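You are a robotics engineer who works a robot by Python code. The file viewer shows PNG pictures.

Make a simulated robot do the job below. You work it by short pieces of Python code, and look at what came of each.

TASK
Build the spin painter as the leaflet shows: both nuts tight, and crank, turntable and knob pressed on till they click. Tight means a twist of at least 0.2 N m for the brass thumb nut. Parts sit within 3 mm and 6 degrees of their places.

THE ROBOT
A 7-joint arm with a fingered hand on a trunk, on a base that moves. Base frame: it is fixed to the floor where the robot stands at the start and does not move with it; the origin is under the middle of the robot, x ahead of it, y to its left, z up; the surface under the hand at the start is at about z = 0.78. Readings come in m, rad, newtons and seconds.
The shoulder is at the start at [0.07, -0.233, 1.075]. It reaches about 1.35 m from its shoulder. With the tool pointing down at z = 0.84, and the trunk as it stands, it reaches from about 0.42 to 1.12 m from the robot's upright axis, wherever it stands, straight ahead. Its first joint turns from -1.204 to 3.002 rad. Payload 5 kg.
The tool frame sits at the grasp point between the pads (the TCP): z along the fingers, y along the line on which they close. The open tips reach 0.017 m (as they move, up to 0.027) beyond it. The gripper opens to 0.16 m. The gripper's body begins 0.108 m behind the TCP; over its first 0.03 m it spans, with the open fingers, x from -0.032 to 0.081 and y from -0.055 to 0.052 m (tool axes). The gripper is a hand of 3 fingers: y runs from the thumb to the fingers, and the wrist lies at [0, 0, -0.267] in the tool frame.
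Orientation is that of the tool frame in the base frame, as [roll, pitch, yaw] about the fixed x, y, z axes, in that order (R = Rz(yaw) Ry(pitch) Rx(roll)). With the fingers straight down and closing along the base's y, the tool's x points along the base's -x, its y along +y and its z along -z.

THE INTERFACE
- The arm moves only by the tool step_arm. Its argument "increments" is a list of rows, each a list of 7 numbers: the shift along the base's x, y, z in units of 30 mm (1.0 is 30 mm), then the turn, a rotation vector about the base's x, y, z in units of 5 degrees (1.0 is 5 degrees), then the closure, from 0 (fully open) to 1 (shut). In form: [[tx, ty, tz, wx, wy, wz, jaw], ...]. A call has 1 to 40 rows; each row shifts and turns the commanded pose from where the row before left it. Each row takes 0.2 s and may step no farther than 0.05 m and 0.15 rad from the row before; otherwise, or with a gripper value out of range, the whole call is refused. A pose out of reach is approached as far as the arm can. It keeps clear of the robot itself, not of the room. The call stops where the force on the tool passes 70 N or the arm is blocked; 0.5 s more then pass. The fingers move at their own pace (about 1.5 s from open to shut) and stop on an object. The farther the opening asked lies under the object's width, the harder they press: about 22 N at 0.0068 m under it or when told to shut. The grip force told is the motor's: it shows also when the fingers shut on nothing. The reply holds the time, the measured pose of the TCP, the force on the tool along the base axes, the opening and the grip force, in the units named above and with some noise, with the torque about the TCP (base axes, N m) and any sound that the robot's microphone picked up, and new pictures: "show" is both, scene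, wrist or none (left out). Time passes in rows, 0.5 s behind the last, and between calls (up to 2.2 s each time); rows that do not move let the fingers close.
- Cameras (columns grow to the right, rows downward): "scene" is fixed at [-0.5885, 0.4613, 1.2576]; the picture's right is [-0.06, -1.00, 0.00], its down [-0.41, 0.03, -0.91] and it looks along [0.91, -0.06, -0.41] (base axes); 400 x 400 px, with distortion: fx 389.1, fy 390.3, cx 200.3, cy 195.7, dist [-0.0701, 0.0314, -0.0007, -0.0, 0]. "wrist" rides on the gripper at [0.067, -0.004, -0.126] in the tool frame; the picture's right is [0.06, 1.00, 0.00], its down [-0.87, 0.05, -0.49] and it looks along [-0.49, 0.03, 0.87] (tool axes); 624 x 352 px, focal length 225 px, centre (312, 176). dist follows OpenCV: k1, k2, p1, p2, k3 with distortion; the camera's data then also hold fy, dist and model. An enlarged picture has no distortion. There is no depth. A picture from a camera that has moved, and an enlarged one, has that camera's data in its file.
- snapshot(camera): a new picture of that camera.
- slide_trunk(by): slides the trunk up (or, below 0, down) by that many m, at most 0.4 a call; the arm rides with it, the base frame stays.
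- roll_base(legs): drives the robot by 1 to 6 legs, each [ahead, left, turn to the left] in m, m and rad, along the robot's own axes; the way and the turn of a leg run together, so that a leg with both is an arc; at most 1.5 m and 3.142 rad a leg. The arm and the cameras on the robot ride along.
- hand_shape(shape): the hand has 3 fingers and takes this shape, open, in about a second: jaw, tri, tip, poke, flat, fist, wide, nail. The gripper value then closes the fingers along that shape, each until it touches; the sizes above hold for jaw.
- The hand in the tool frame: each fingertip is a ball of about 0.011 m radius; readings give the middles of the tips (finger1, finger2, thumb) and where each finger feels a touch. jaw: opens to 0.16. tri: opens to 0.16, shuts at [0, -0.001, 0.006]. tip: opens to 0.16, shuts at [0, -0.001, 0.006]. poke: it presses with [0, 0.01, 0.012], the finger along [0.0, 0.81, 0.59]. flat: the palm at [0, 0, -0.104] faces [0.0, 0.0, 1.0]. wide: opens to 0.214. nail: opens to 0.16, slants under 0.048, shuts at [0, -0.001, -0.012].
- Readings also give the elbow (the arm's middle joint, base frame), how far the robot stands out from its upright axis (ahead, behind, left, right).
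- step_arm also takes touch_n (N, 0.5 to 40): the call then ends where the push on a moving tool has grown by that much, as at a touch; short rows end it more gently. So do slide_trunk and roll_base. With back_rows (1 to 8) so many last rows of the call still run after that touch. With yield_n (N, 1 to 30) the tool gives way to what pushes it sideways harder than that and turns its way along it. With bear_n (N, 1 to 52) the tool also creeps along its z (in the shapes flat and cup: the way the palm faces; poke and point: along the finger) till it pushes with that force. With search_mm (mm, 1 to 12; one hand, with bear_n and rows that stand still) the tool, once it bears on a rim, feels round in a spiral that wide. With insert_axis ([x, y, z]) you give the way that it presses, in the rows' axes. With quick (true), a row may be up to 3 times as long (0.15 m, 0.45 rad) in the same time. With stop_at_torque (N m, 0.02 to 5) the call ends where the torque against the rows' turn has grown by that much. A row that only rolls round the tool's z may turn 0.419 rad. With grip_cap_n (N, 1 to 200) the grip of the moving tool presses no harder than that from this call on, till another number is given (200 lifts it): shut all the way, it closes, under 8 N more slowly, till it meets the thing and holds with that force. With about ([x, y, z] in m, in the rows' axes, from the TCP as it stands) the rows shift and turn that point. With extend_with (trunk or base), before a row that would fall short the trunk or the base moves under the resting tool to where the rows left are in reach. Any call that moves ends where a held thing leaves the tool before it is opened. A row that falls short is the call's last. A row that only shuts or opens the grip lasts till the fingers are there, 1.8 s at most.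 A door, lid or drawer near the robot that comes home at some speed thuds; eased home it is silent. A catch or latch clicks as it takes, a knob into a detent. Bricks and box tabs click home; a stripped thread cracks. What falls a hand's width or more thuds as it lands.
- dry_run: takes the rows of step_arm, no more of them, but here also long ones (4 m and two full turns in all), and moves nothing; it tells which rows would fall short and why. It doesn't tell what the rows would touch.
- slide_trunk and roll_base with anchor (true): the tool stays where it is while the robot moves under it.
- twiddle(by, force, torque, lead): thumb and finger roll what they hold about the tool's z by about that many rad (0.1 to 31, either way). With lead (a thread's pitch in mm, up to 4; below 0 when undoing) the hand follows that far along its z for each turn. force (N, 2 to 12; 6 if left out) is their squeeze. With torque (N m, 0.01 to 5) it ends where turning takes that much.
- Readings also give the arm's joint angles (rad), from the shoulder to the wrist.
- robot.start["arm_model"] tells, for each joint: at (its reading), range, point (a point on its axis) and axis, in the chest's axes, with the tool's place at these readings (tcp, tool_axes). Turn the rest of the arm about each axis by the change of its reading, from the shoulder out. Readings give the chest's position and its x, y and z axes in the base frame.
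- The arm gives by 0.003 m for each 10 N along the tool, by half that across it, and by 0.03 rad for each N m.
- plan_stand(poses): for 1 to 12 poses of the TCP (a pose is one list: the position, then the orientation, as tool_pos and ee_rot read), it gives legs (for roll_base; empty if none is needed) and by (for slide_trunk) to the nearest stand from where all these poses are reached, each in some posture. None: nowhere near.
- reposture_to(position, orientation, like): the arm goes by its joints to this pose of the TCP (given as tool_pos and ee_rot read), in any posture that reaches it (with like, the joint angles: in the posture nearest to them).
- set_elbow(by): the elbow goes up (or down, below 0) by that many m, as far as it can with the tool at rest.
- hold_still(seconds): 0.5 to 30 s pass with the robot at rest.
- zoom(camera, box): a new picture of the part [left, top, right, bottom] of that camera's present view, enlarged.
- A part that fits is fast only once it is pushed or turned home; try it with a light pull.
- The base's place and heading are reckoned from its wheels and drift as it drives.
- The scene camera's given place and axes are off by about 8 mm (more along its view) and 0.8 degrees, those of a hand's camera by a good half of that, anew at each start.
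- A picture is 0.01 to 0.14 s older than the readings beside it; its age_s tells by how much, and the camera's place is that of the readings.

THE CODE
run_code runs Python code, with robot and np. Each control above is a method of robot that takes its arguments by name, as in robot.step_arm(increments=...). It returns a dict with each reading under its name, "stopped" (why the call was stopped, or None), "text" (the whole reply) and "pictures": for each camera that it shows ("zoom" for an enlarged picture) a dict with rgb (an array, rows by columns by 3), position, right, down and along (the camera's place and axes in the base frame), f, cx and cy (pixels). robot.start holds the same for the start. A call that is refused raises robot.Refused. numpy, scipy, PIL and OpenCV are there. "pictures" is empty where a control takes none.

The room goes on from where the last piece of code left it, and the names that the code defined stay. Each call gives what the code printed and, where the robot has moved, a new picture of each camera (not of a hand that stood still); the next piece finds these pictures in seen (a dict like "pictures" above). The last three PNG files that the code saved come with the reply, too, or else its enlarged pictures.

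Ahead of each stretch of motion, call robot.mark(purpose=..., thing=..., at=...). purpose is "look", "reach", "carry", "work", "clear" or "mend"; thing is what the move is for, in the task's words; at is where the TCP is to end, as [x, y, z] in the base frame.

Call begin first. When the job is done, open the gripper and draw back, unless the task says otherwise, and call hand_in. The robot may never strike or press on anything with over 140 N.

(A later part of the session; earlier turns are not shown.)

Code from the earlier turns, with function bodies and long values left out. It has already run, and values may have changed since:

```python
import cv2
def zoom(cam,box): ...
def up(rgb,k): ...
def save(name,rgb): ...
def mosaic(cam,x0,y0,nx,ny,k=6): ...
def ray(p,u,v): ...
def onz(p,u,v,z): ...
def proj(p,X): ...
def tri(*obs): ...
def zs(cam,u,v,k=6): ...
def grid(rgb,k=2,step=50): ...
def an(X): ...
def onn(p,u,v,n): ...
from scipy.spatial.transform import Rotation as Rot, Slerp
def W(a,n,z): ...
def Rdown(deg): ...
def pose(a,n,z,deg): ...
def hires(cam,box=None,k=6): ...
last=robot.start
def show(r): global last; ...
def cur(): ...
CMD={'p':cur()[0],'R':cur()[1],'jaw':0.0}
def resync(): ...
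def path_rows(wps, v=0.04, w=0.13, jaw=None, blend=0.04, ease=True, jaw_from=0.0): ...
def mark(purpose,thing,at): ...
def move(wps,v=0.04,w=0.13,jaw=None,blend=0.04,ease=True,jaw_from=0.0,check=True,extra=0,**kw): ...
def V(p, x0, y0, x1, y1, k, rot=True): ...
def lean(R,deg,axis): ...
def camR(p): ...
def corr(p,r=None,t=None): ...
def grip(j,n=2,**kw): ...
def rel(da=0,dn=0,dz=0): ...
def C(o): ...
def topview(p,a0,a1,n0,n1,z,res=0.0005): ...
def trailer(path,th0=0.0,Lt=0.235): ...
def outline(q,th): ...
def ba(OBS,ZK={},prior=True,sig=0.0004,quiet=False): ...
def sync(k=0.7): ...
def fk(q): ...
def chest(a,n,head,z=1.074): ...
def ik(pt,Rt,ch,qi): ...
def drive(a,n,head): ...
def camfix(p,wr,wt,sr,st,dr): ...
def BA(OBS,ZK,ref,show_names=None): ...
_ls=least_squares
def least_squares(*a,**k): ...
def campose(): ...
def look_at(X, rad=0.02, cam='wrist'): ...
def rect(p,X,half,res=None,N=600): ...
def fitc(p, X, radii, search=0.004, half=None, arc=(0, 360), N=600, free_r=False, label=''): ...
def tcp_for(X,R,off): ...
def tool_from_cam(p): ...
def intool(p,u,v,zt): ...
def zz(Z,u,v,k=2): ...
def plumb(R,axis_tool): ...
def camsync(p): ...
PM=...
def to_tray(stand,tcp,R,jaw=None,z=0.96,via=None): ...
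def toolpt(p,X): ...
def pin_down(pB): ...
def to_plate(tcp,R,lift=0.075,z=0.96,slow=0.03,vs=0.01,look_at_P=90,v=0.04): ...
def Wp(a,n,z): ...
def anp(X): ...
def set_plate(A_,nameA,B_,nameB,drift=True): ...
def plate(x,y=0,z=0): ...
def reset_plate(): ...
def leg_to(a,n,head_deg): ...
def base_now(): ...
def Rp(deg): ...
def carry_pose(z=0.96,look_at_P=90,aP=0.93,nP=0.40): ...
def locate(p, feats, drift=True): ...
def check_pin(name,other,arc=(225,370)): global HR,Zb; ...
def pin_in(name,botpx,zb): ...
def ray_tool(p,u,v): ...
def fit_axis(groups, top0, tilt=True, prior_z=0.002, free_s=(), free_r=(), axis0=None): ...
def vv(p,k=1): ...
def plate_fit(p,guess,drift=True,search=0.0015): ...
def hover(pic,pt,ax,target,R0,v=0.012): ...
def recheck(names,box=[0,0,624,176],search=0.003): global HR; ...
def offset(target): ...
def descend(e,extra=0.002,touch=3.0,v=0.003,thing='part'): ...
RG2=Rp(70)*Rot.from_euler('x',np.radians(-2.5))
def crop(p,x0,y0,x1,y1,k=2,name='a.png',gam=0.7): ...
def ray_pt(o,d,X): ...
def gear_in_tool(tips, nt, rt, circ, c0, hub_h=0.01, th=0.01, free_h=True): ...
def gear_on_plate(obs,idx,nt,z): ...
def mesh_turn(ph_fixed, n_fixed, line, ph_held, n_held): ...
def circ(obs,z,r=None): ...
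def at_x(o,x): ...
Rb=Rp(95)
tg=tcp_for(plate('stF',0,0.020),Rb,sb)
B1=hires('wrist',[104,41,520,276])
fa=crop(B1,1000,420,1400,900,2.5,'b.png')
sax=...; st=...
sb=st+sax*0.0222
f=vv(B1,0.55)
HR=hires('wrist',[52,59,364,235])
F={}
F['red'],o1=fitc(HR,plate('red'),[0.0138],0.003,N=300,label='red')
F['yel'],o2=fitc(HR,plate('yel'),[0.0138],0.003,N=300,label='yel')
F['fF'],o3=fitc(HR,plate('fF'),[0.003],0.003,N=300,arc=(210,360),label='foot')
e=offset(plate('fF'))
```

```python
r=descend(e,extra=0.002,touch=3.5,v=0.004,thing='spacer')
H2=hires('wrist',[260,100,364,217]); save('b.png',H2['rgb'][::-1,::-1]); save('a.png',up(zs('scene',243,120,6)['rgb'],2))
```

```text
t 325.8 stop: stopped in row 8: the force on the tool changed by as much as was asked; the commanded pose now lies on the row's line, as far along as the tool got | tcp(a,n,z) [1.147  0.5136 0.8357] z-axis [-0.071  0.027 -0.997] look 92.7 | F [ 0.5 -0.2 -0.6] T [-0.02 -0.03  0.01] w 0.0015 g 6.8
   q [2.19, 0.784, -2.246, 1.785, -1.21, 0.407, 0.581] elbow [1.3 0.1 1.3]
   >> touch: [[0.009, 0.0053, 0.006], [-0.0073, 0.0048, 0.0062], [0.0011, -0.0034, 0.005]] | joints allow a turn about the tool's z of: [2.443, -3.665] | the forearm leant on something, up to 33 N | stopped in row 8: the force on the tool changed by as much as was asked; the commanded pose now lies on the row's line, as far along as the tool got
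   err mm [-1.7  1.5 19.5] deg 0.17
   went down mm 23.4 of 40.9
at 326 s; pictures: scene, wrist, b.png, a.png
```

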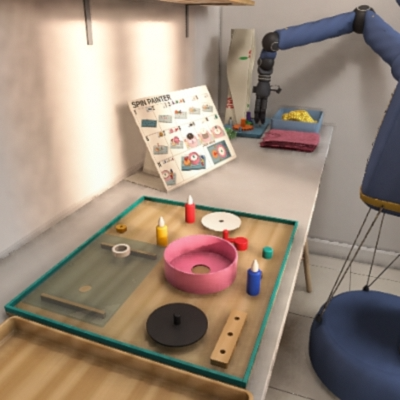

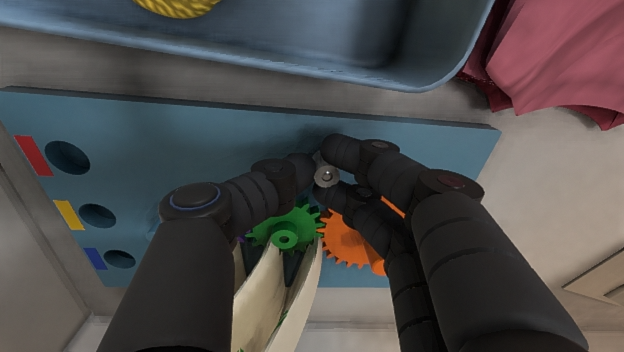

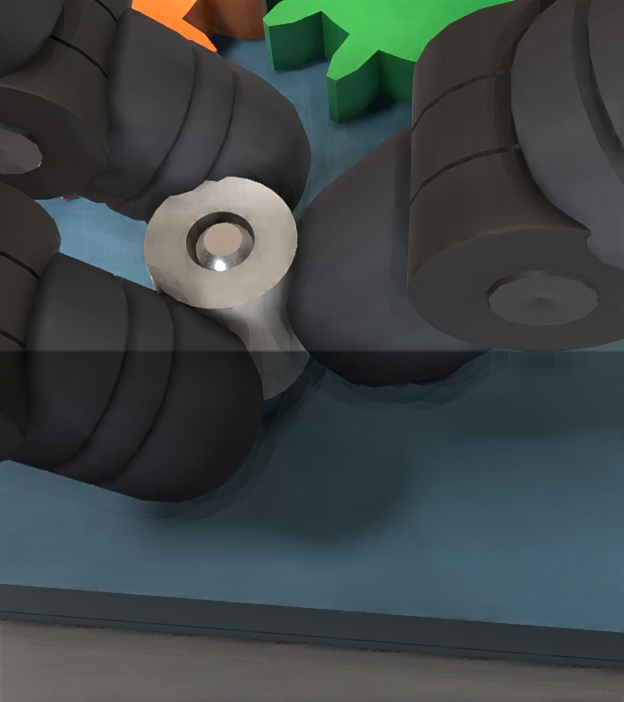

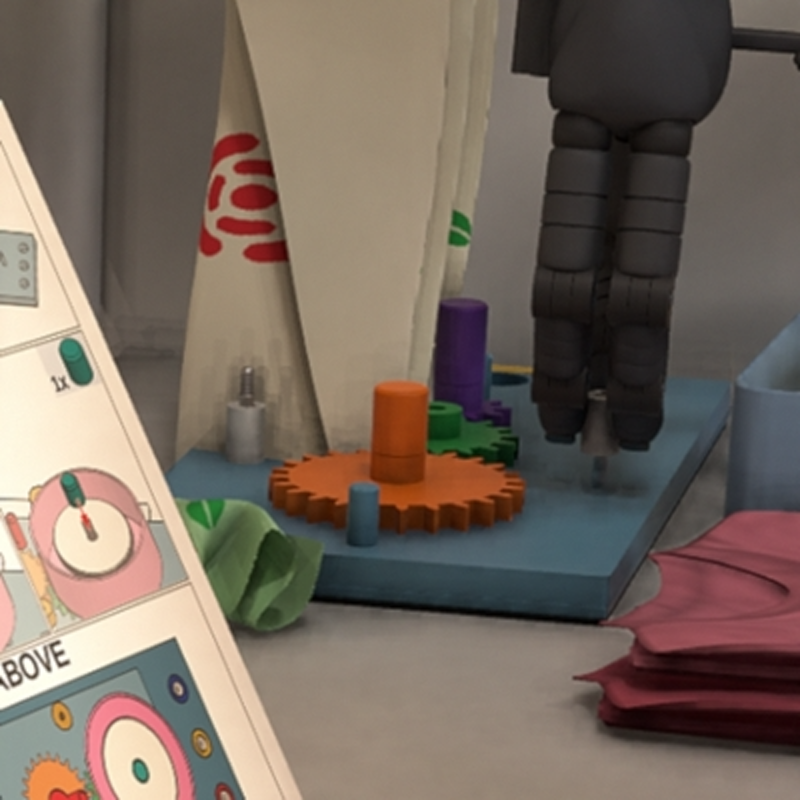

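```python
print('elbow true',anp(last['elbow']))
mark('mend','spacer',cur()[0])
r=show(robot.set_elbow(by=0.09)); print('elbow true',anp(r['elbow'])); print(r['text'][-400:])
H2=hires('wrist',[260,100,364,217]); save('b.png',H2['rgb'][::-1,::-1])
```

```text
elbow true [1.2971 0.1596 1.2951]
t 327.0 stop: None | tcp(a,n,z) [1.1496 0.5125 0.8351] z-axis [-0.071  0.025 -0.997] look 92.7 | F [-0.6  0.6  0.1] T [-0.03  0.02  0.  ] w 0.0015 g 6.8
   q [2.354, 0.661, -2.548, 1.813, -0.946, 0.506, 0.667] elbow [1.26 0.1  1.37]
   >> touch: [[0.0078, 0.0069, 0.0059], [-0.0082, 0.0051, 0.0059], [0.0007, -0.0015, 0.0049]] | the forearm leant on something, up to 26 N
elbow true [1.2521 0.164  1.3711]
int angles: [2.354, 0.661, -2.548, 1.813, -0.946, 0.506, 0.667]
elbow: [1.1859, -0.4262, 1.3711]
the forearm leant on something, up to 26 N
trunk travel left (down, up): [-0.462, 0.478]
robot x, y, heading: [0.4935, -0.3561, 0.837]
stands out: [0.835, 0.28, 0.28, 0.669]
chest position: [0.4949, -0.3579, 1.0704]
chest axes: [[0.6692, 0.7431, -0.0042], [-0.743, 0.6692, 0.0043], [0.006, 0.0002, 1.0]]
at 327 s; pictures: scene, wrist, b.png
```

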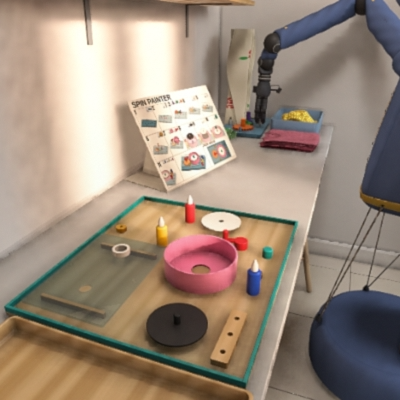

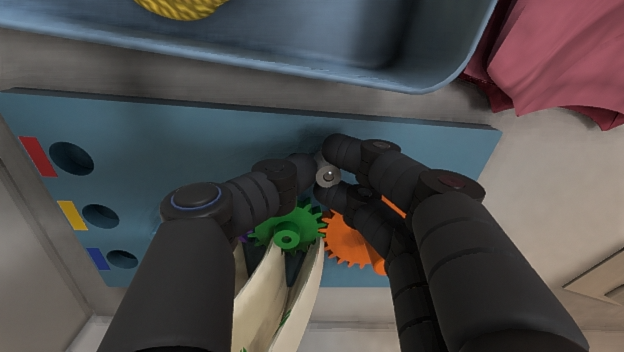

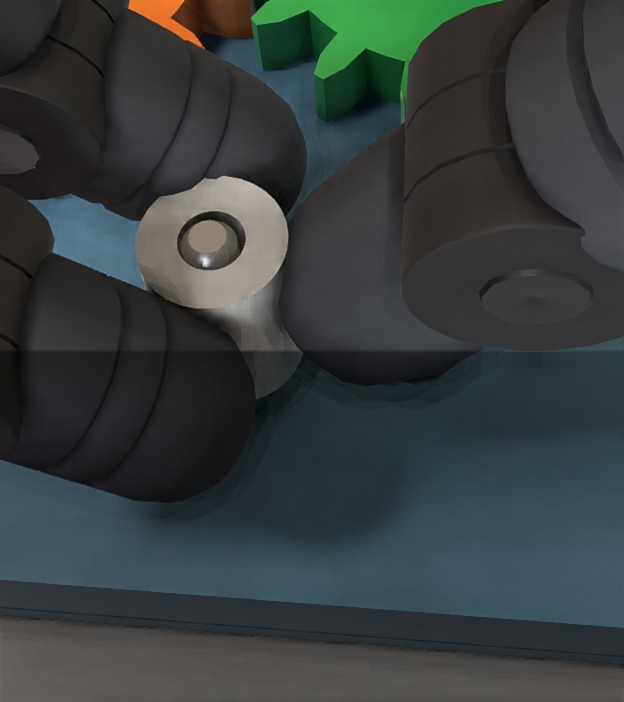

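```python
CMD['p'],CMD['R']=tool_from_cam(H2)
mark('work','spacer',rel(0,0,-0.017))
r=move([(rel(-0.0014,0,-0.002),None),(rel(-0.0014,0,-0.019),None)],v=0.004,blend=0,ease=False,touch_n=4.0)
print('elbow true',anp(r['elbow']))
if cur()[0][2]<0.822:
    resync(); mark('clear','spacer',rel(0,0,0.05)); grip(0.89,1)
H2=hires('wrist',[260,100,364,217]); save('b.png',H2['rgb'][::-1,::-1]); save('a.png',up(zs('scene',243,120,6)['rgb'],2))
```

```text
t 328.7 stop: stopped in row 5: the force on the tool changed by as much as was asked; the commanded pose now lies on the row's line, as far along as the tool got | tcp(a,n,z) [1.1479 0.5115 0.8202] z-axis [-0.071  0.027 -0.997] look 92.7 | F [ 0.9 -0.3  0.8] T [-0.   -0.01 -0.01] w 0.0015 g 6.4
   q [2.265, 0.724, -2.417, 1.806, -1.054, 0.442, 0.632] elbow [1.28 0.1  1.33]
   >> touch: [[0.0081, 0.0069, 0.006], [-0.0069, 0.0047, 0.0052], [0.0005, -0.0037, 0.0051]] | joints allow a turn about the tool's z of: [2.443, -3.665] | stopped in row 5: the force on the tool changed by as much as was asked; the commanded pose now lies on the row's line, as far along as the tool got
   err mm [-0.6 -1.7  4.8] deg 0.16
elbow true [1.2752 0.1656 1.3327]
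t 330.2 stop: None | tcp(a,n,z) [1.1474 0.5115 0.8203] z-axis [-0.071  0.027 -0.997] look 92.7 | F [-0.3 -0.3  1.2] T [-0.03 -0.03  0.01] w 0.019 g 0.1
   q [2.265, 0.723, -2.417, 1.806, -1.054, 0.442, 0.634] elbow [1.28 0.1  1.33]
   >> mean force: [0.09, 0.01, 1.03] | touch: [-, -, [0.0069, -0.0245, 0.0177]] | joints allow a turn about the tool's z of: [2.443, -3.665]
at 330 s; pictures: scene, wrist, b.png, a.png
```

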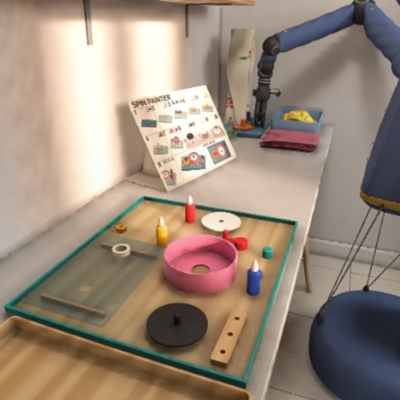

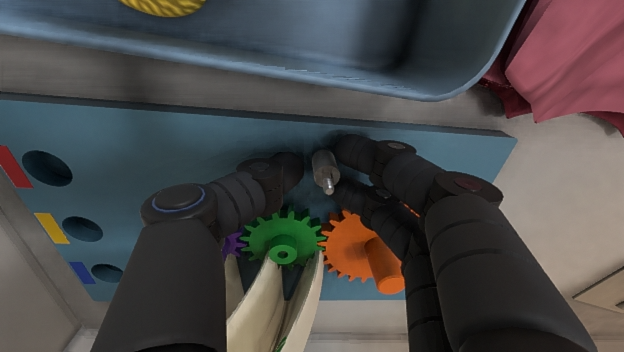

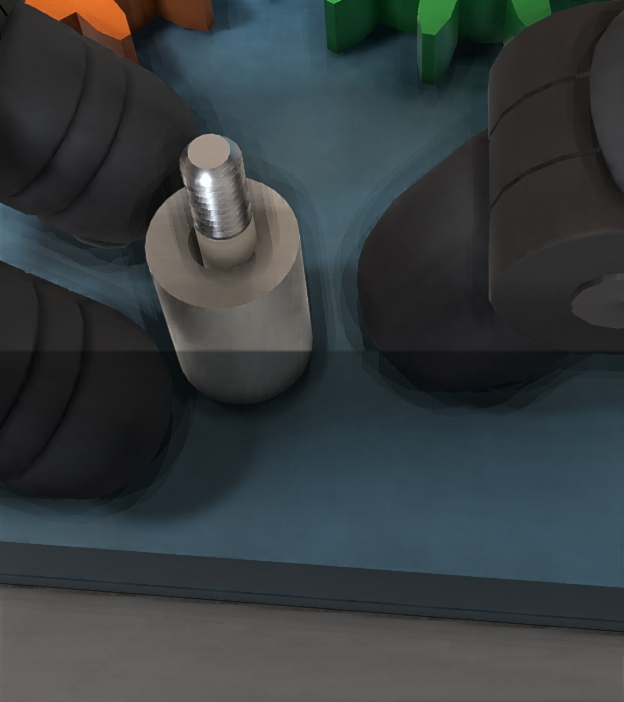

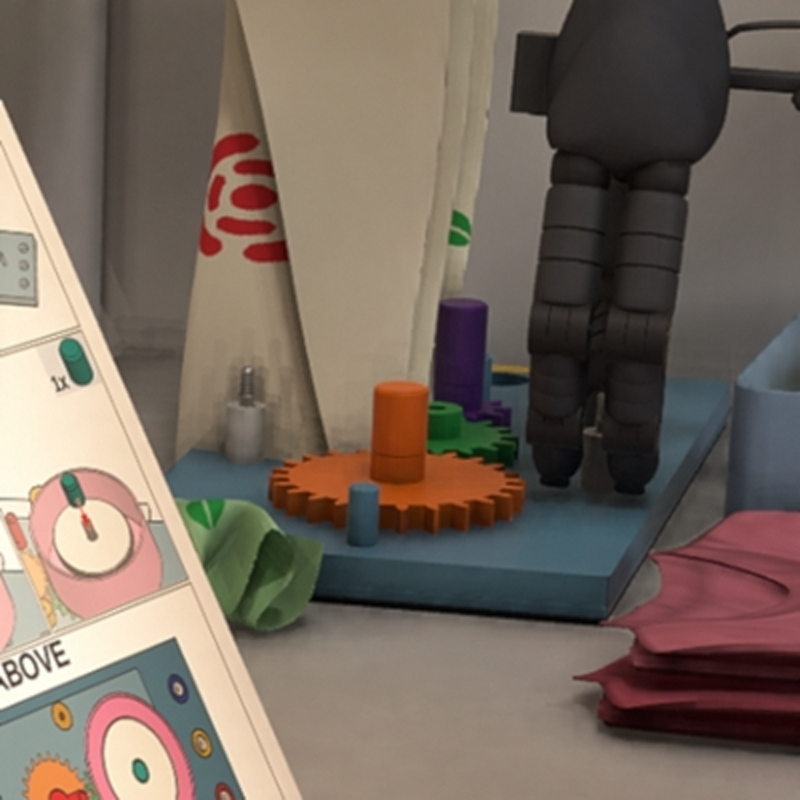

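```python
_show0=show
def show(r):
    _show0(r); ea=anp(r['elbow'])[0]
    if ea>1.24: print('   ELBOW true a %.3f'%ea)
    return r
STP=(0.52,-0.10,72); carry_pose.__defaults__=(0.96,90,0.87,0.39)
sync(); cp,cR=carry_pose(0.96,80)
r=move([(rel(0,0,0.035),Rp(95)),(rel(-0.02,0,0.09),Rp(95)),(cp,cR)],blend=0.03,v=0.04)
CO=Wp(-0.1095,0.589,0.8185); mark('reach','cover',CO)
show(robot.hand_shape(shape='nail')); CMD['jaw']=0.0
drive(0.17,-0.18,105)
Rc_=Rp(90); tg=CO+np.array([0,0,0.045]); p=CMD['p'].copy(); mid=np.r_[p[:2]+(tg[:2]-p[:2])*0.85,0.925]
r=move([(mid,Rc_),(tg,Rc_)],blend=0.06,extra=1,jaw=0.72)
C1=hires('wrist',[104,0,624,293]); save('a.png',cv2.resize(C1['rgb'][::-1,::-1],None,fx=0.45,fy=0.45,interpolation=cv2.INTER_AREA)); print(last['fingertips'])
```

```text
t 333.3 stop: None | tcp(a,n,z) [0.9407 0.3743 0.9591] z-axis [-0.003 -0.003 -1.   ] look 80.5 | F [ 0.6 -0.1 -1.2] T [ 0.02 -0.01  0.  ] w 0.0171 g 0.1
   q [2.466, 0.665, -2.122, 2.232, -1.197, 0.562, 1.34] elbow [1.23 0.07 1.42]
   >> joints allow a turn about the tool's z of: [1.571, -4.363]
   err mm [-2.1  0.9 -0.9] deg 0.23
t 334.2 stop: None | tcp(a,n,z) [0.9407 0.3743 0.9591] z-axis [-0.003 -0.003 -1.   ] look 80.5 | F [ 0.3  0.  -0.2] T [-0.05  0.03 -0.02] w 0.1591 g 0.0
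   q [2.466, 0.665, -2.122, 2.232, -1.197, 0.562, 1.339] elbow [1.23 0.07 1.42]
t 336.9 stop: None | tcp(a,n,z) [0.2175 0.4201 0.9596] z-axis [-0.    -0.004 -1.   ] look 109.7 | F [ 0.   0.4 -0.2] T [0.02 0.01 0.  ] w 0.1598 g 0.0
   q [2.466, 0.667, -2.126, 2.231, -1.197, 0.56, 1.335] elbow [0.62 0.29 1.42]
   base [ 0.1544 -0.1839] 101.5
t 339.8 stop: None | tcp(a,n,z) [-0.0805  0.5984  0.8647] z-axis [ 0.007  0.002 -1.   ] look 86.7 | F [-0.7  0.4  0.5] T [ 0.01  0.04 -0.01] w 0.0467 g 0.0
   q [2.115, 0.112, -2.115, 1.513, -1.134, 0.56, 1.635] elbow [0.3  0.41 1.35]
   >> joints allow a turn about the tool's z of: [1.396, -4.887]
   err mm [ 1.1 -1.3  1.2] deg 0.5
[[0.0158, 0.0319, -0.0115], [-0.0147, 0.031, -0.0122], [0.0002, -0.0345, -0.0127]]
at 340 s; pictures: scene, wrist, a.png
```

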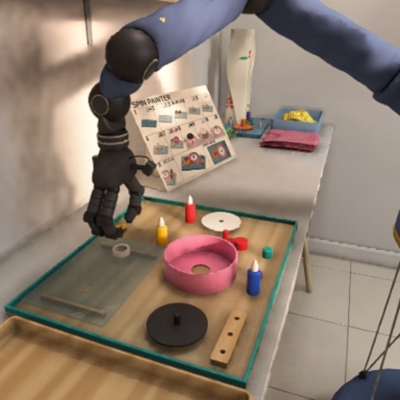

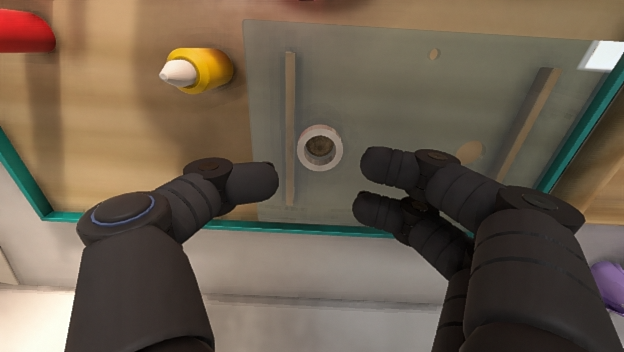

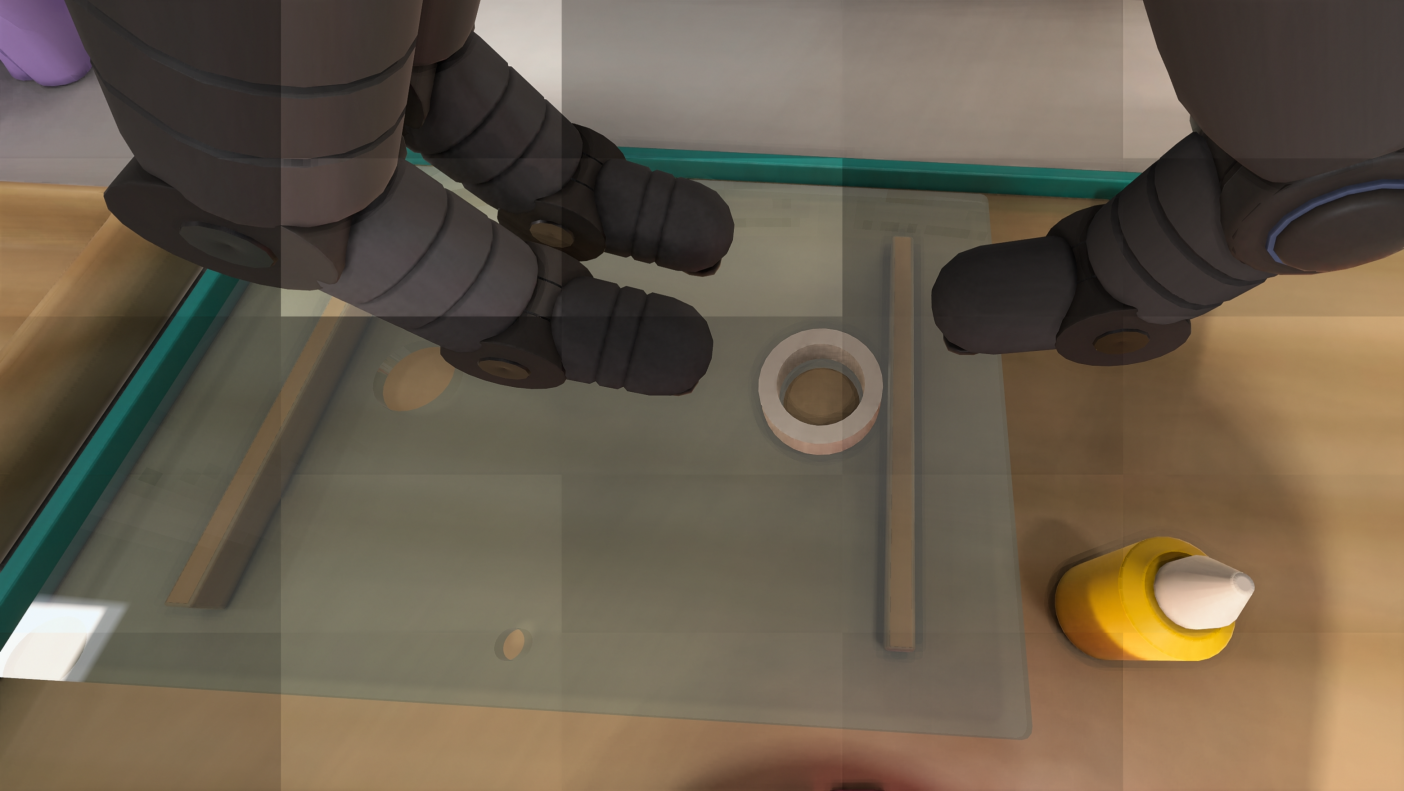

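```python
fa=crop(C1,1650,700,2000,1050,3,'a.png')
im=topview(corr(C1),-0.32,0.0,0.49,0.72,0.806,0.00025); g=(255*np.clip((im/255.-0.2)*2.2,0,1)).astype(np.uint8); save('b.png',g)
```

```text
at 340 s; pictures: a.png, b.png
```

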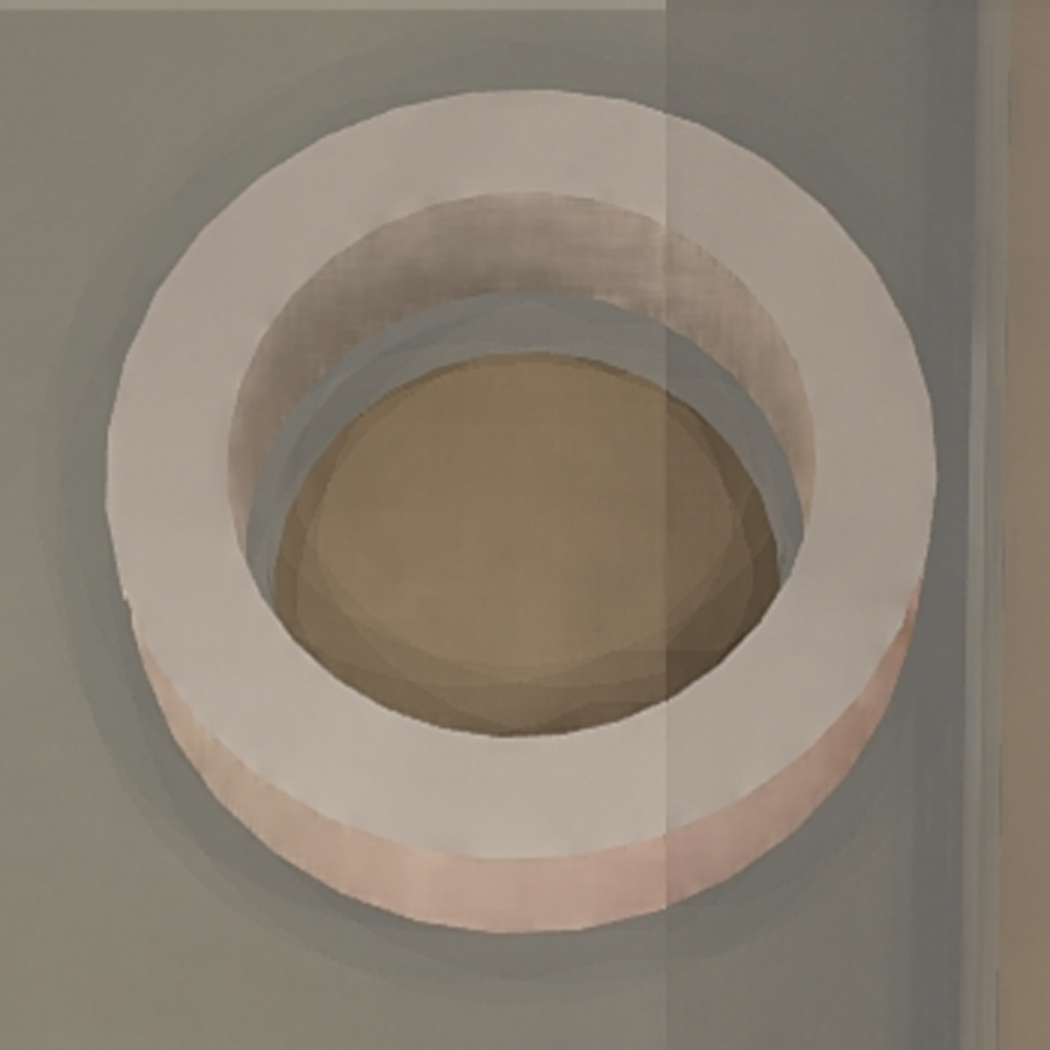

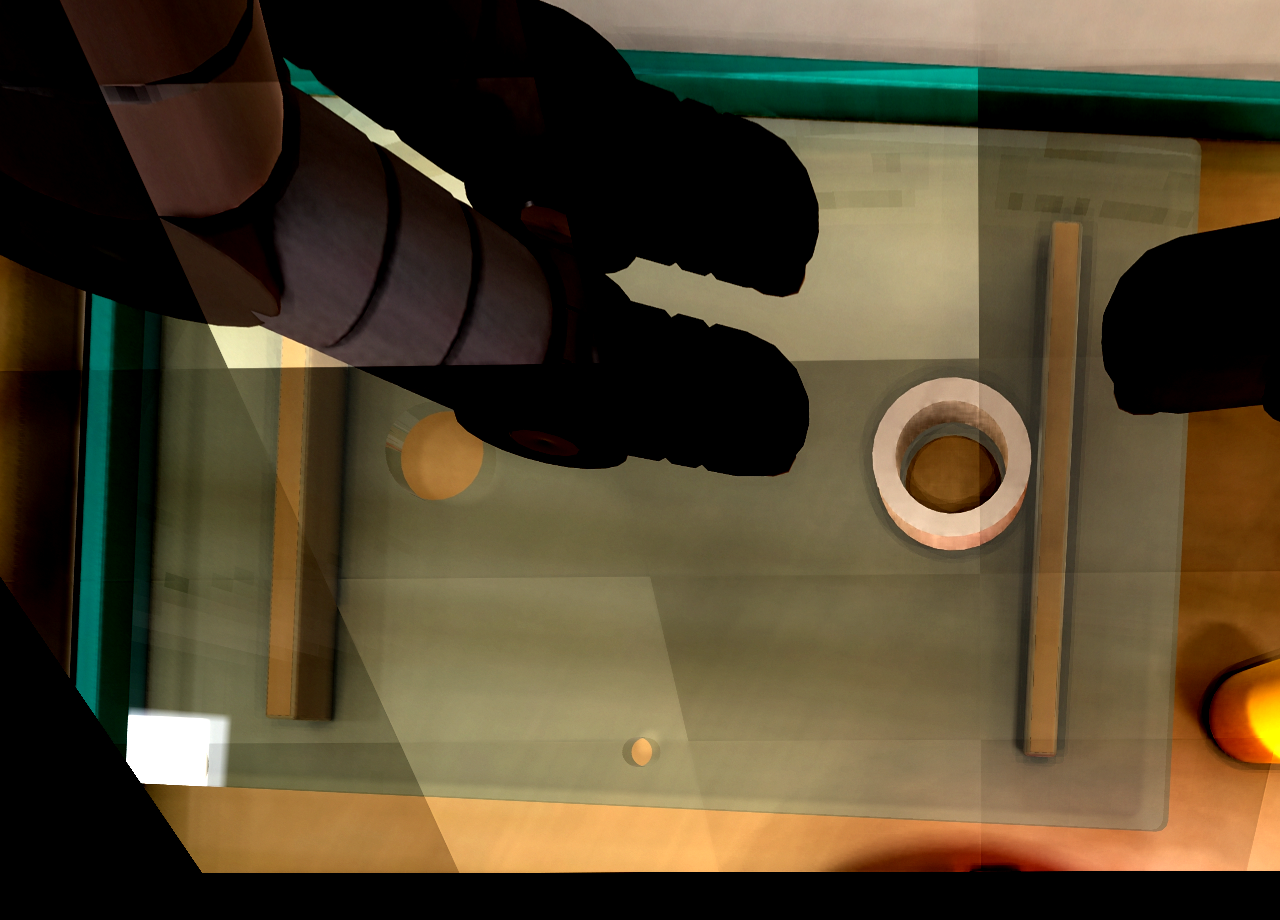

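```python
to_=fa([(106,480),(135,330),(260,172),(520,89),(700,126),(860,250),(937,480),(900,640),(760,792),(520,858),(300,800),(160,660)])
ti=fa([(228,465),(290,295),(530,191),(740,275),(816,460),(770,615),(520,738),(300,645)])
bo=fa([(520,934),(340,893),(200,775),(700,895),(850,760)]); bi=fa([(520,291),(350,352),(262,485),(700,345),(790,470)]); hb=fa([(525,351),(360,412),(280,540),(700,407),(775,545)])
for zt in (0.815,0.8175,0.820):
    c,r_=circ(to_,zt); ri=circ(ti,zt)[1]
    def dep(obs,r):
        s=_ls(lambda z:[np.hypot(*(onz(*C(o),z[0])-c)[:2])-r for o in obs],[zt-0.01],x_scale=0.001); return round(zt-s.x[0],4)
    print(zt,an(c),round(r_,4),round(ri,4),'h',dep(bo,r_),dep(bi,ri),'hole bottom',dep(hb,ri),dep(hb,0.0125))
tv=lambda x,y:np.array([-0.32+x*0.00025,0.72-y*0.00025])
d=tv(1160,830)-tv(145,783); print('front edge angle',np.degrees(np.arctan2(d[1],d[0])))
print(tv(640,751),tv(434,451),tv(953,474))
```

```text
0.815 [-0.0819  0.602   0.815 ] 0.0189 0.0135 h 0.0108 0.0111 hole bottom 0.0186 0.0158
0.8175 [-0.0818  0.6009  0.8175] 0.0186 0.0133 h 0.0106 0.0109 hole bottom 0.0183 0.0161
0.82 [-0.0818  0.5998  0.82  ] 0.0184 0.0131 h 0.0105 0.0107 hole bottom 0.018 0.0164
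front edge angle -2.6512112416532405
[-0.16    0.5323] [-0.2115  0.6072] [-0.0817  0.6015]
at 340 s; pictures: none, as the robot has not moved
```

```python
CMD['p'],CMD['R']=tool_from_cam(C1)
col=circ(to_,0.8165)[0]; face=col-[0,0,0.011]
RC=Rdown(87.4)*Rot.from_rotvec([np.radians(-1.8),0,0])
print('thumb side goes down by mm',(RC.apply([0,-0.03,0])[2]*1000).round(1), 'green ref',(RG2.apply([0,-0.03,0])[2]*1000).round(1))
tg=tcp_for(face,RC,[0,0.0015,0.0]); mark('reach','cover',tg)
assert RC.apply([0,-0.03,0])[2]<0
r=move([(tg+[0,0,0.030],RC),(tg+[0,0,0.010],RC)],v=0.02,blend=0.015)
C2=hires('wrist',[260,100,364,217]); X2,o=fitc(C2,col,[0.0187,0.0134],0.003,N=400,label='collar'); print(toolpt(C2,X2).round(4)); save('a.png',o)
```

```text
thumb side goes down by mm -0.9 green ref -1.3
t 341.7 stop: None | tcp(a,n,z) [-0.0833  0.6013  0.8163] z-axis [-0.036  0.005 -0.999] look 87.5 | F [-0.6  0.3  0.7] T [0.01 0.   0.01] w 0.0435 g 0.1
   q [2.059, 0.136, -2.121, 1.539, -1.068, 0.489, 1.651] elbow [0.31 0.43 1.32]
   >> joints allow a turn about the tool's z of: [1.396, -4.887]
   err mm [-2.9  0.   0.8] deg 0.36
  fit collar [-0.0808  0.6016  0.8165] off mm [1.  0.2] score 0.71 r x1.000
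[-0.     -0.0003 -0.0014]
at 342 s; pictures: scene, wrist, a.png
```

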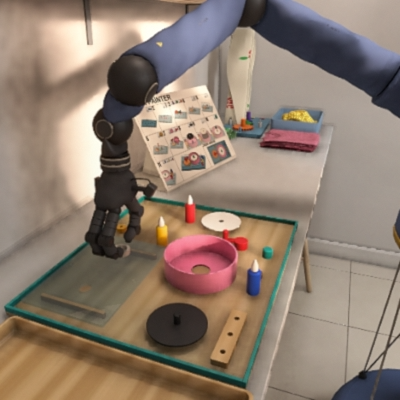

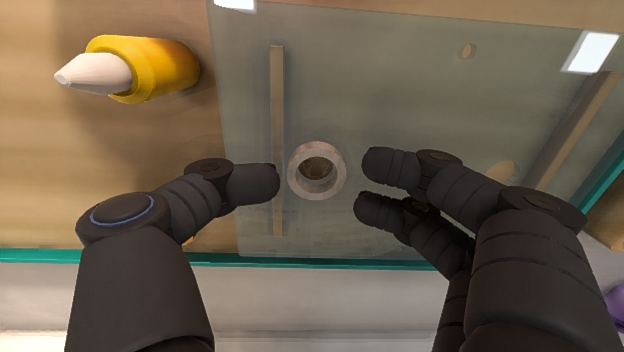

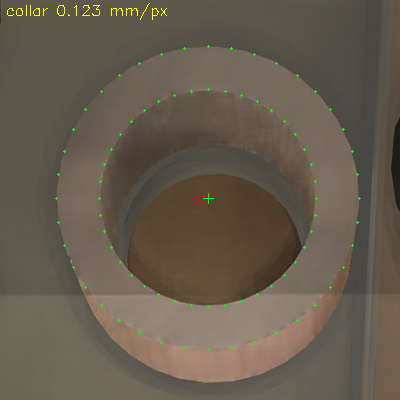

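```python
CMD['p'],CMD['R']=tool_from_cam(C2)
r=move([(rel(0.0015,0,-0.003),None),(rel(0.0015,0,-0.015),None)],v=0.003,blend=0,ease=False,touch_n=4.0)
print(last['fingertips'])
r=grip(1.0,3,grip_cap_n=25,bear_n=6); resync(); print(last['fingertips'])
C3=hires('wrist',[260,100,364,217]); save('a.png',up(C3['rgb'][::-1,::-1],1.5)); save('b.png',up(zs('scene',120,245,6)['rgb'],2))
```

```text
t 343.7 stop: stopped in row 6: the force on the tool changed by as much as was asked; the commanded pose now lies on the row's line, as far along as the tool got | tcp(a,n,z) [-0.0821  0.6011  0.8051] z-axis [-0.034  0.004 -0.999] look 87.5 | F [1.3 0.8 2. ] T [-0.02 -0.06  0.01] w 0.0438 g 0.0
   q [2.044, 0.136, -2.122, 1.539, -1.066, 0.473, 1.649] elbow [0.31 0.44 1.31]
   >> touch: [-, -, [-0.0002, -0.0349, -0.0018]] | joints allow a turn about the tool's z of: [1.396, -4.887] | stopped in row 6: the force on the tool changed by as much as was asked; the commanded pose now lies on the row's line, as far along as the tool got
   err mm [-2.4 -0.4  5. ] deg 0.14
[[0.015, 0.034, -0.0131], [-0.0148, 0.0331, -0.0118], [-0.0001, -0.0343, -0.0138]]
t 345.8 stop: None | tcp(a,n,z) [-0.0822  0.6017  0.8025] z-axis [-0.035  0.006 -0.999] look 87.4 | F [ 1.3 -0.2  5.8] T [ 0.05 -0.02 -0.01] w 0.0259 g 21.9
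   q [2.042, 0.138, -2.121, 1.539, -1.065, 0.469, 1.653] elbow [0.31 0.44 1.31]
   >> mean force: [1.46, -0.72, 6.21] | touch: [[0.0101, 0.0135, -0.0069], [-0.0096, 0.0141, -0.0073], [-0.001, -0.0211, -0.0107]] | joints allow a turn about the tool's z of: [1.396, -4.887]
[[0.0144, 0.0208, -0.0119], [-0.0153, 0.0211, -0.0119], [0.0005, -0.0276, -0.0139]]
at 346 s; pictures: scene, wrist, a.png, b.png
```

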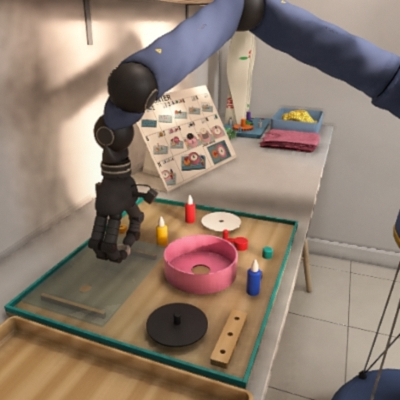

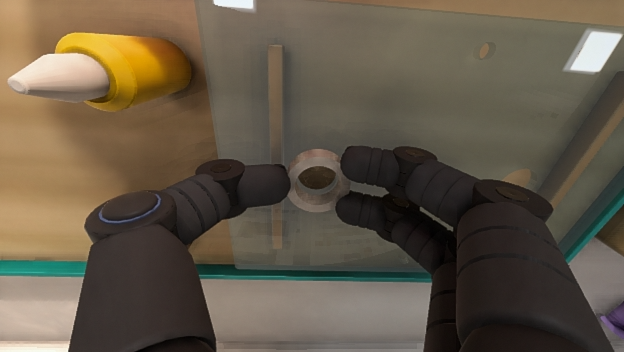

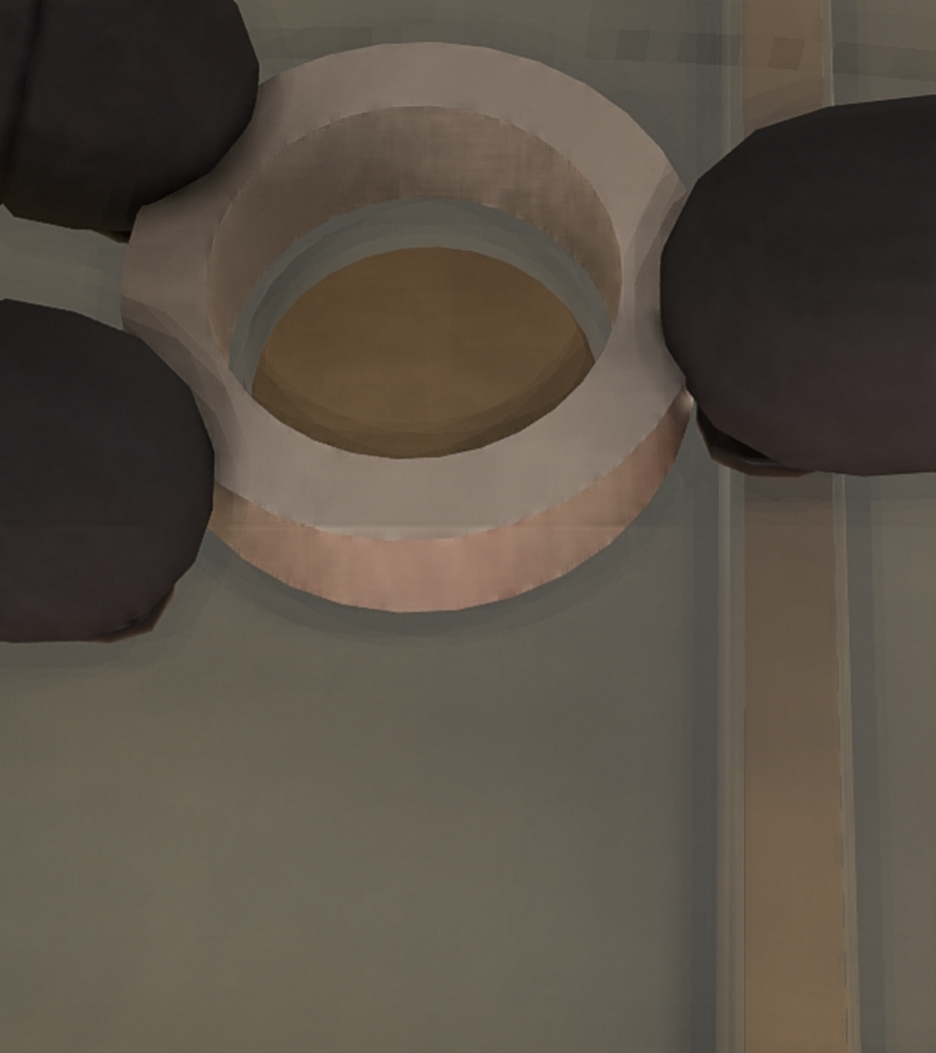

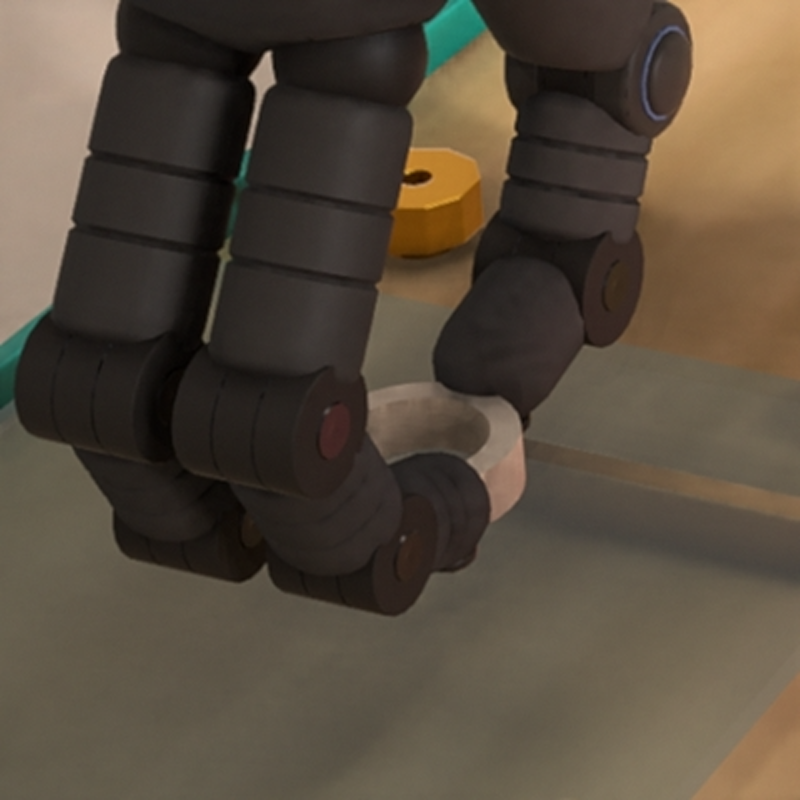

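```python
sc0=zs('scene',85,285,2.5)['rgb']
mark('carry','cover',plate('s3',0,0.028))
r=move([(rel(0,0,0.016),None)],v=0.002,ease=False,check=False,extra=3)
print(last['fingertips'])
C4=hires('wrist',[260,100,364,217]); save('a.png',up(C4['rgb'][::-1,::-1],1.5)); save('b.png',np.hstack([up(sc0,1.7),up(zs('scene',85,285,2.5)['rgb'],1.7)]))
```

```text
t 348.1 stop: None | tcp(a,n,z) [-0.0838  0.6016  0.8159] z-axis [-0.033  0.003 -0.999] look 87.5 | F [-0.7  0.2 -1.8] T [-0.04 -0.12 -0.03] w 0.0243 g 21.9
   q [2.054, 0.136, -2.114, 1.534, -1.08, 0.485, 1.646] elbow [0.31 0.43 1.32]
   >> mean force: [-0.25, -0.07, -2.3] | touch: [[0.0113, 0.014, -0.0061], [-0.0111, 0.015, -0.0073], [-0.0013, -0.0205, -0.0089]] | joints allow a turn about the tool's z of: [1.396, -4.887]
   err mm [-1.6 -0.1 -2.6] deg 0.2
[[0.0144, 0.0208, -0.0119], [-0.0154, 0.0218, -0.0107], [0.0005, -0.0276, -0.0139]]
at 348 s; pictures: scene, wrist, a.png, b.png
```

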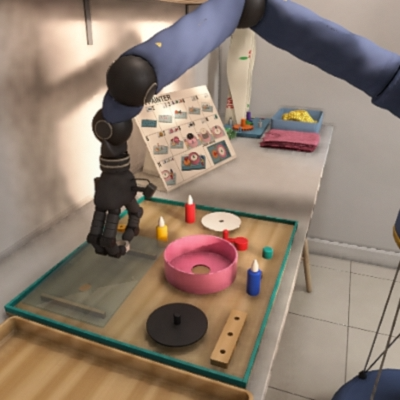

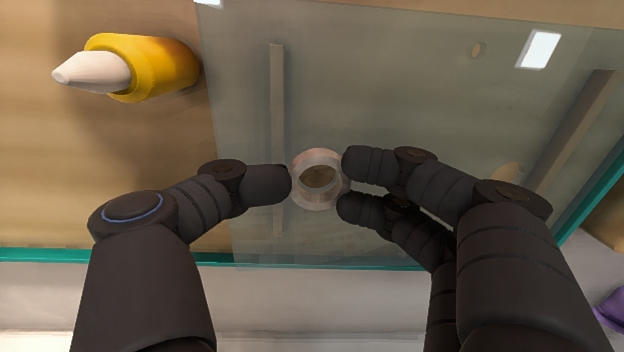

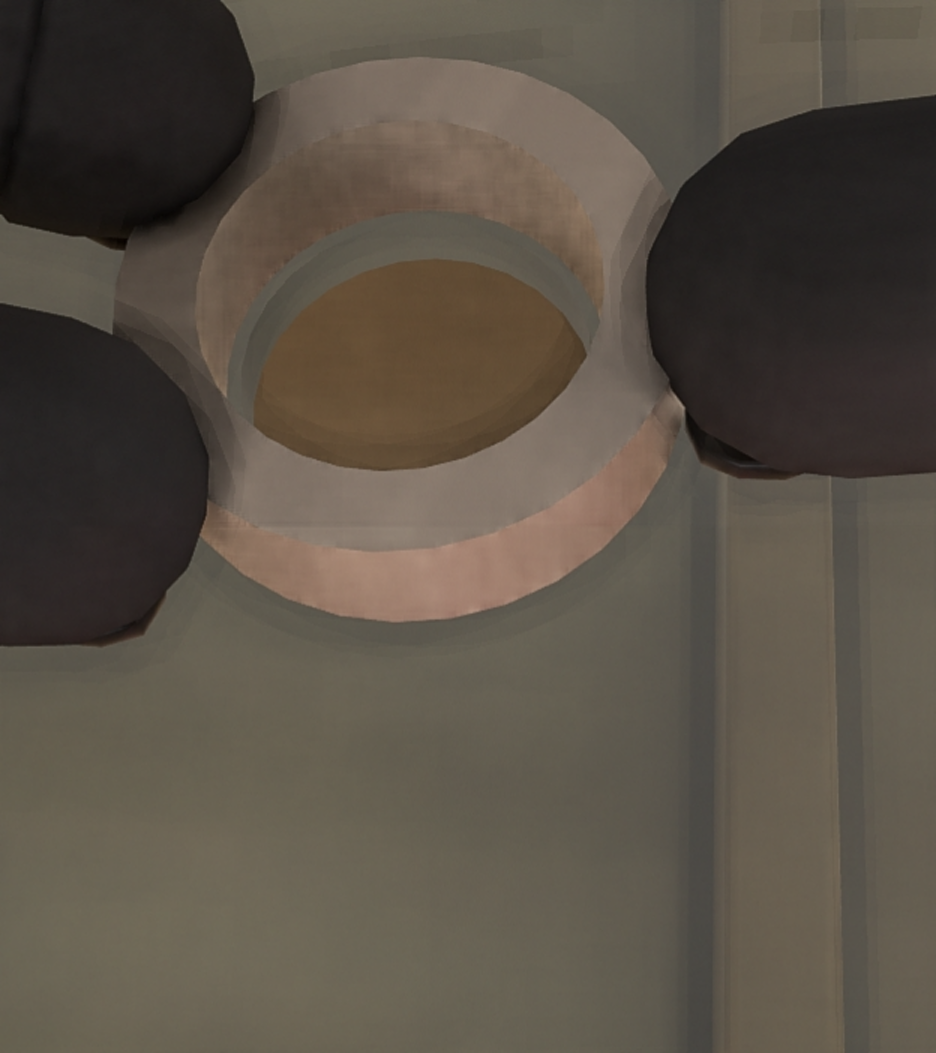

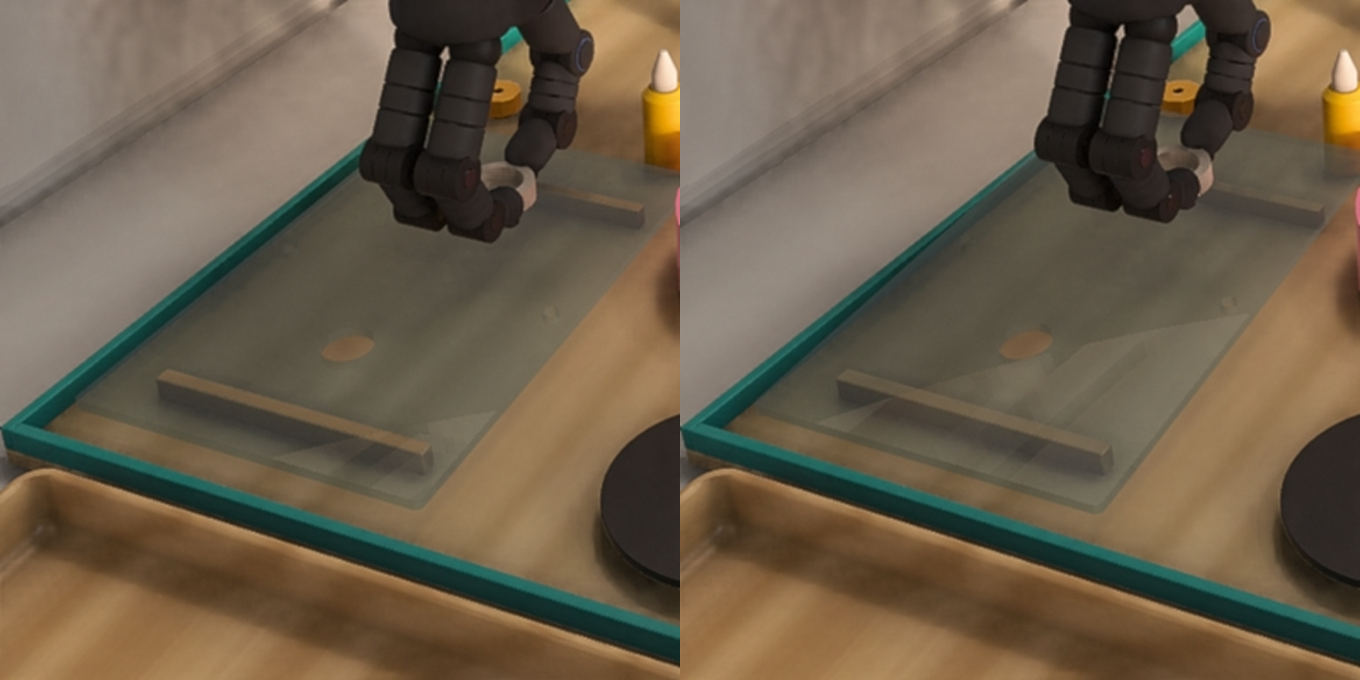

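```python
def cover_in_tool(pic,g_hole,label=True):
    return None
def stud_hole_pic():
    z=zs('wrist',478,52,5); return z
z0=stud_hole_pic()
Rn=CMD['R']*Rot.from_rotvec([np.radians(-4.0),0,0])
print('far end up mm',((Rn.apply([0,0.167,0])-CMD['R'].apply([0,0.167,0]))[2]*1000).round(1))
r=move([(rel(0,0,-0.003),Rn)],v=0.002,w=0.012,ease=False,check=False,extra=3)
print(last['fingertips'])
z1=stud_hole_pic()
C5=hires('wrist',[260,100,364,217]); save('a.png',np.hstack([C4['rgb'][::-1,::-1],C5['rgb'][::-1,::-1]])); save('b.png',np.hstack([up(sc0,1.7),up(zs('scene',85,285,2.5)['rgb'],1.7)])); save('c.png',np.hstack([z0['rgb'],z1['rgb']]))
```

```text
far end up mm 11.6
t 350.0 stop: None | tcp(a,n,z) [-0.0825  0.6016  0.8138] z-axis [-0.099  0.007 -0.995] look 87.4 | F [ 0.   0.1 -2.9] T [ 0.02 -0.12  0.02] w 0.024 g 21.6
   q [2.04, 0.187, -2.089, 1.574, -1.037, 0.443, 1.66] elbow [0.34 0.44 1.31]
   >> mean force: [0.13, 0.26, -2.33] | touch: [[0.0105, 0.0128, -0.0029], [-0.01, 0.0152, -0.0026], [-0.0013, -0.0213, -0.0056]] | joints allow a turn about the tool's z of: [1.396, -4.887]
   err mm [-0.3 -0.1 -1.7] deg 0.34
[[0.0144, 0.0208, -0.0119], [-0.0154, 0.0218, -0.0107], [0.0001, -0.0272, -0.0144]]
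at 350 s; pictures: scene, wrist, a.png, b.png, c.png
```

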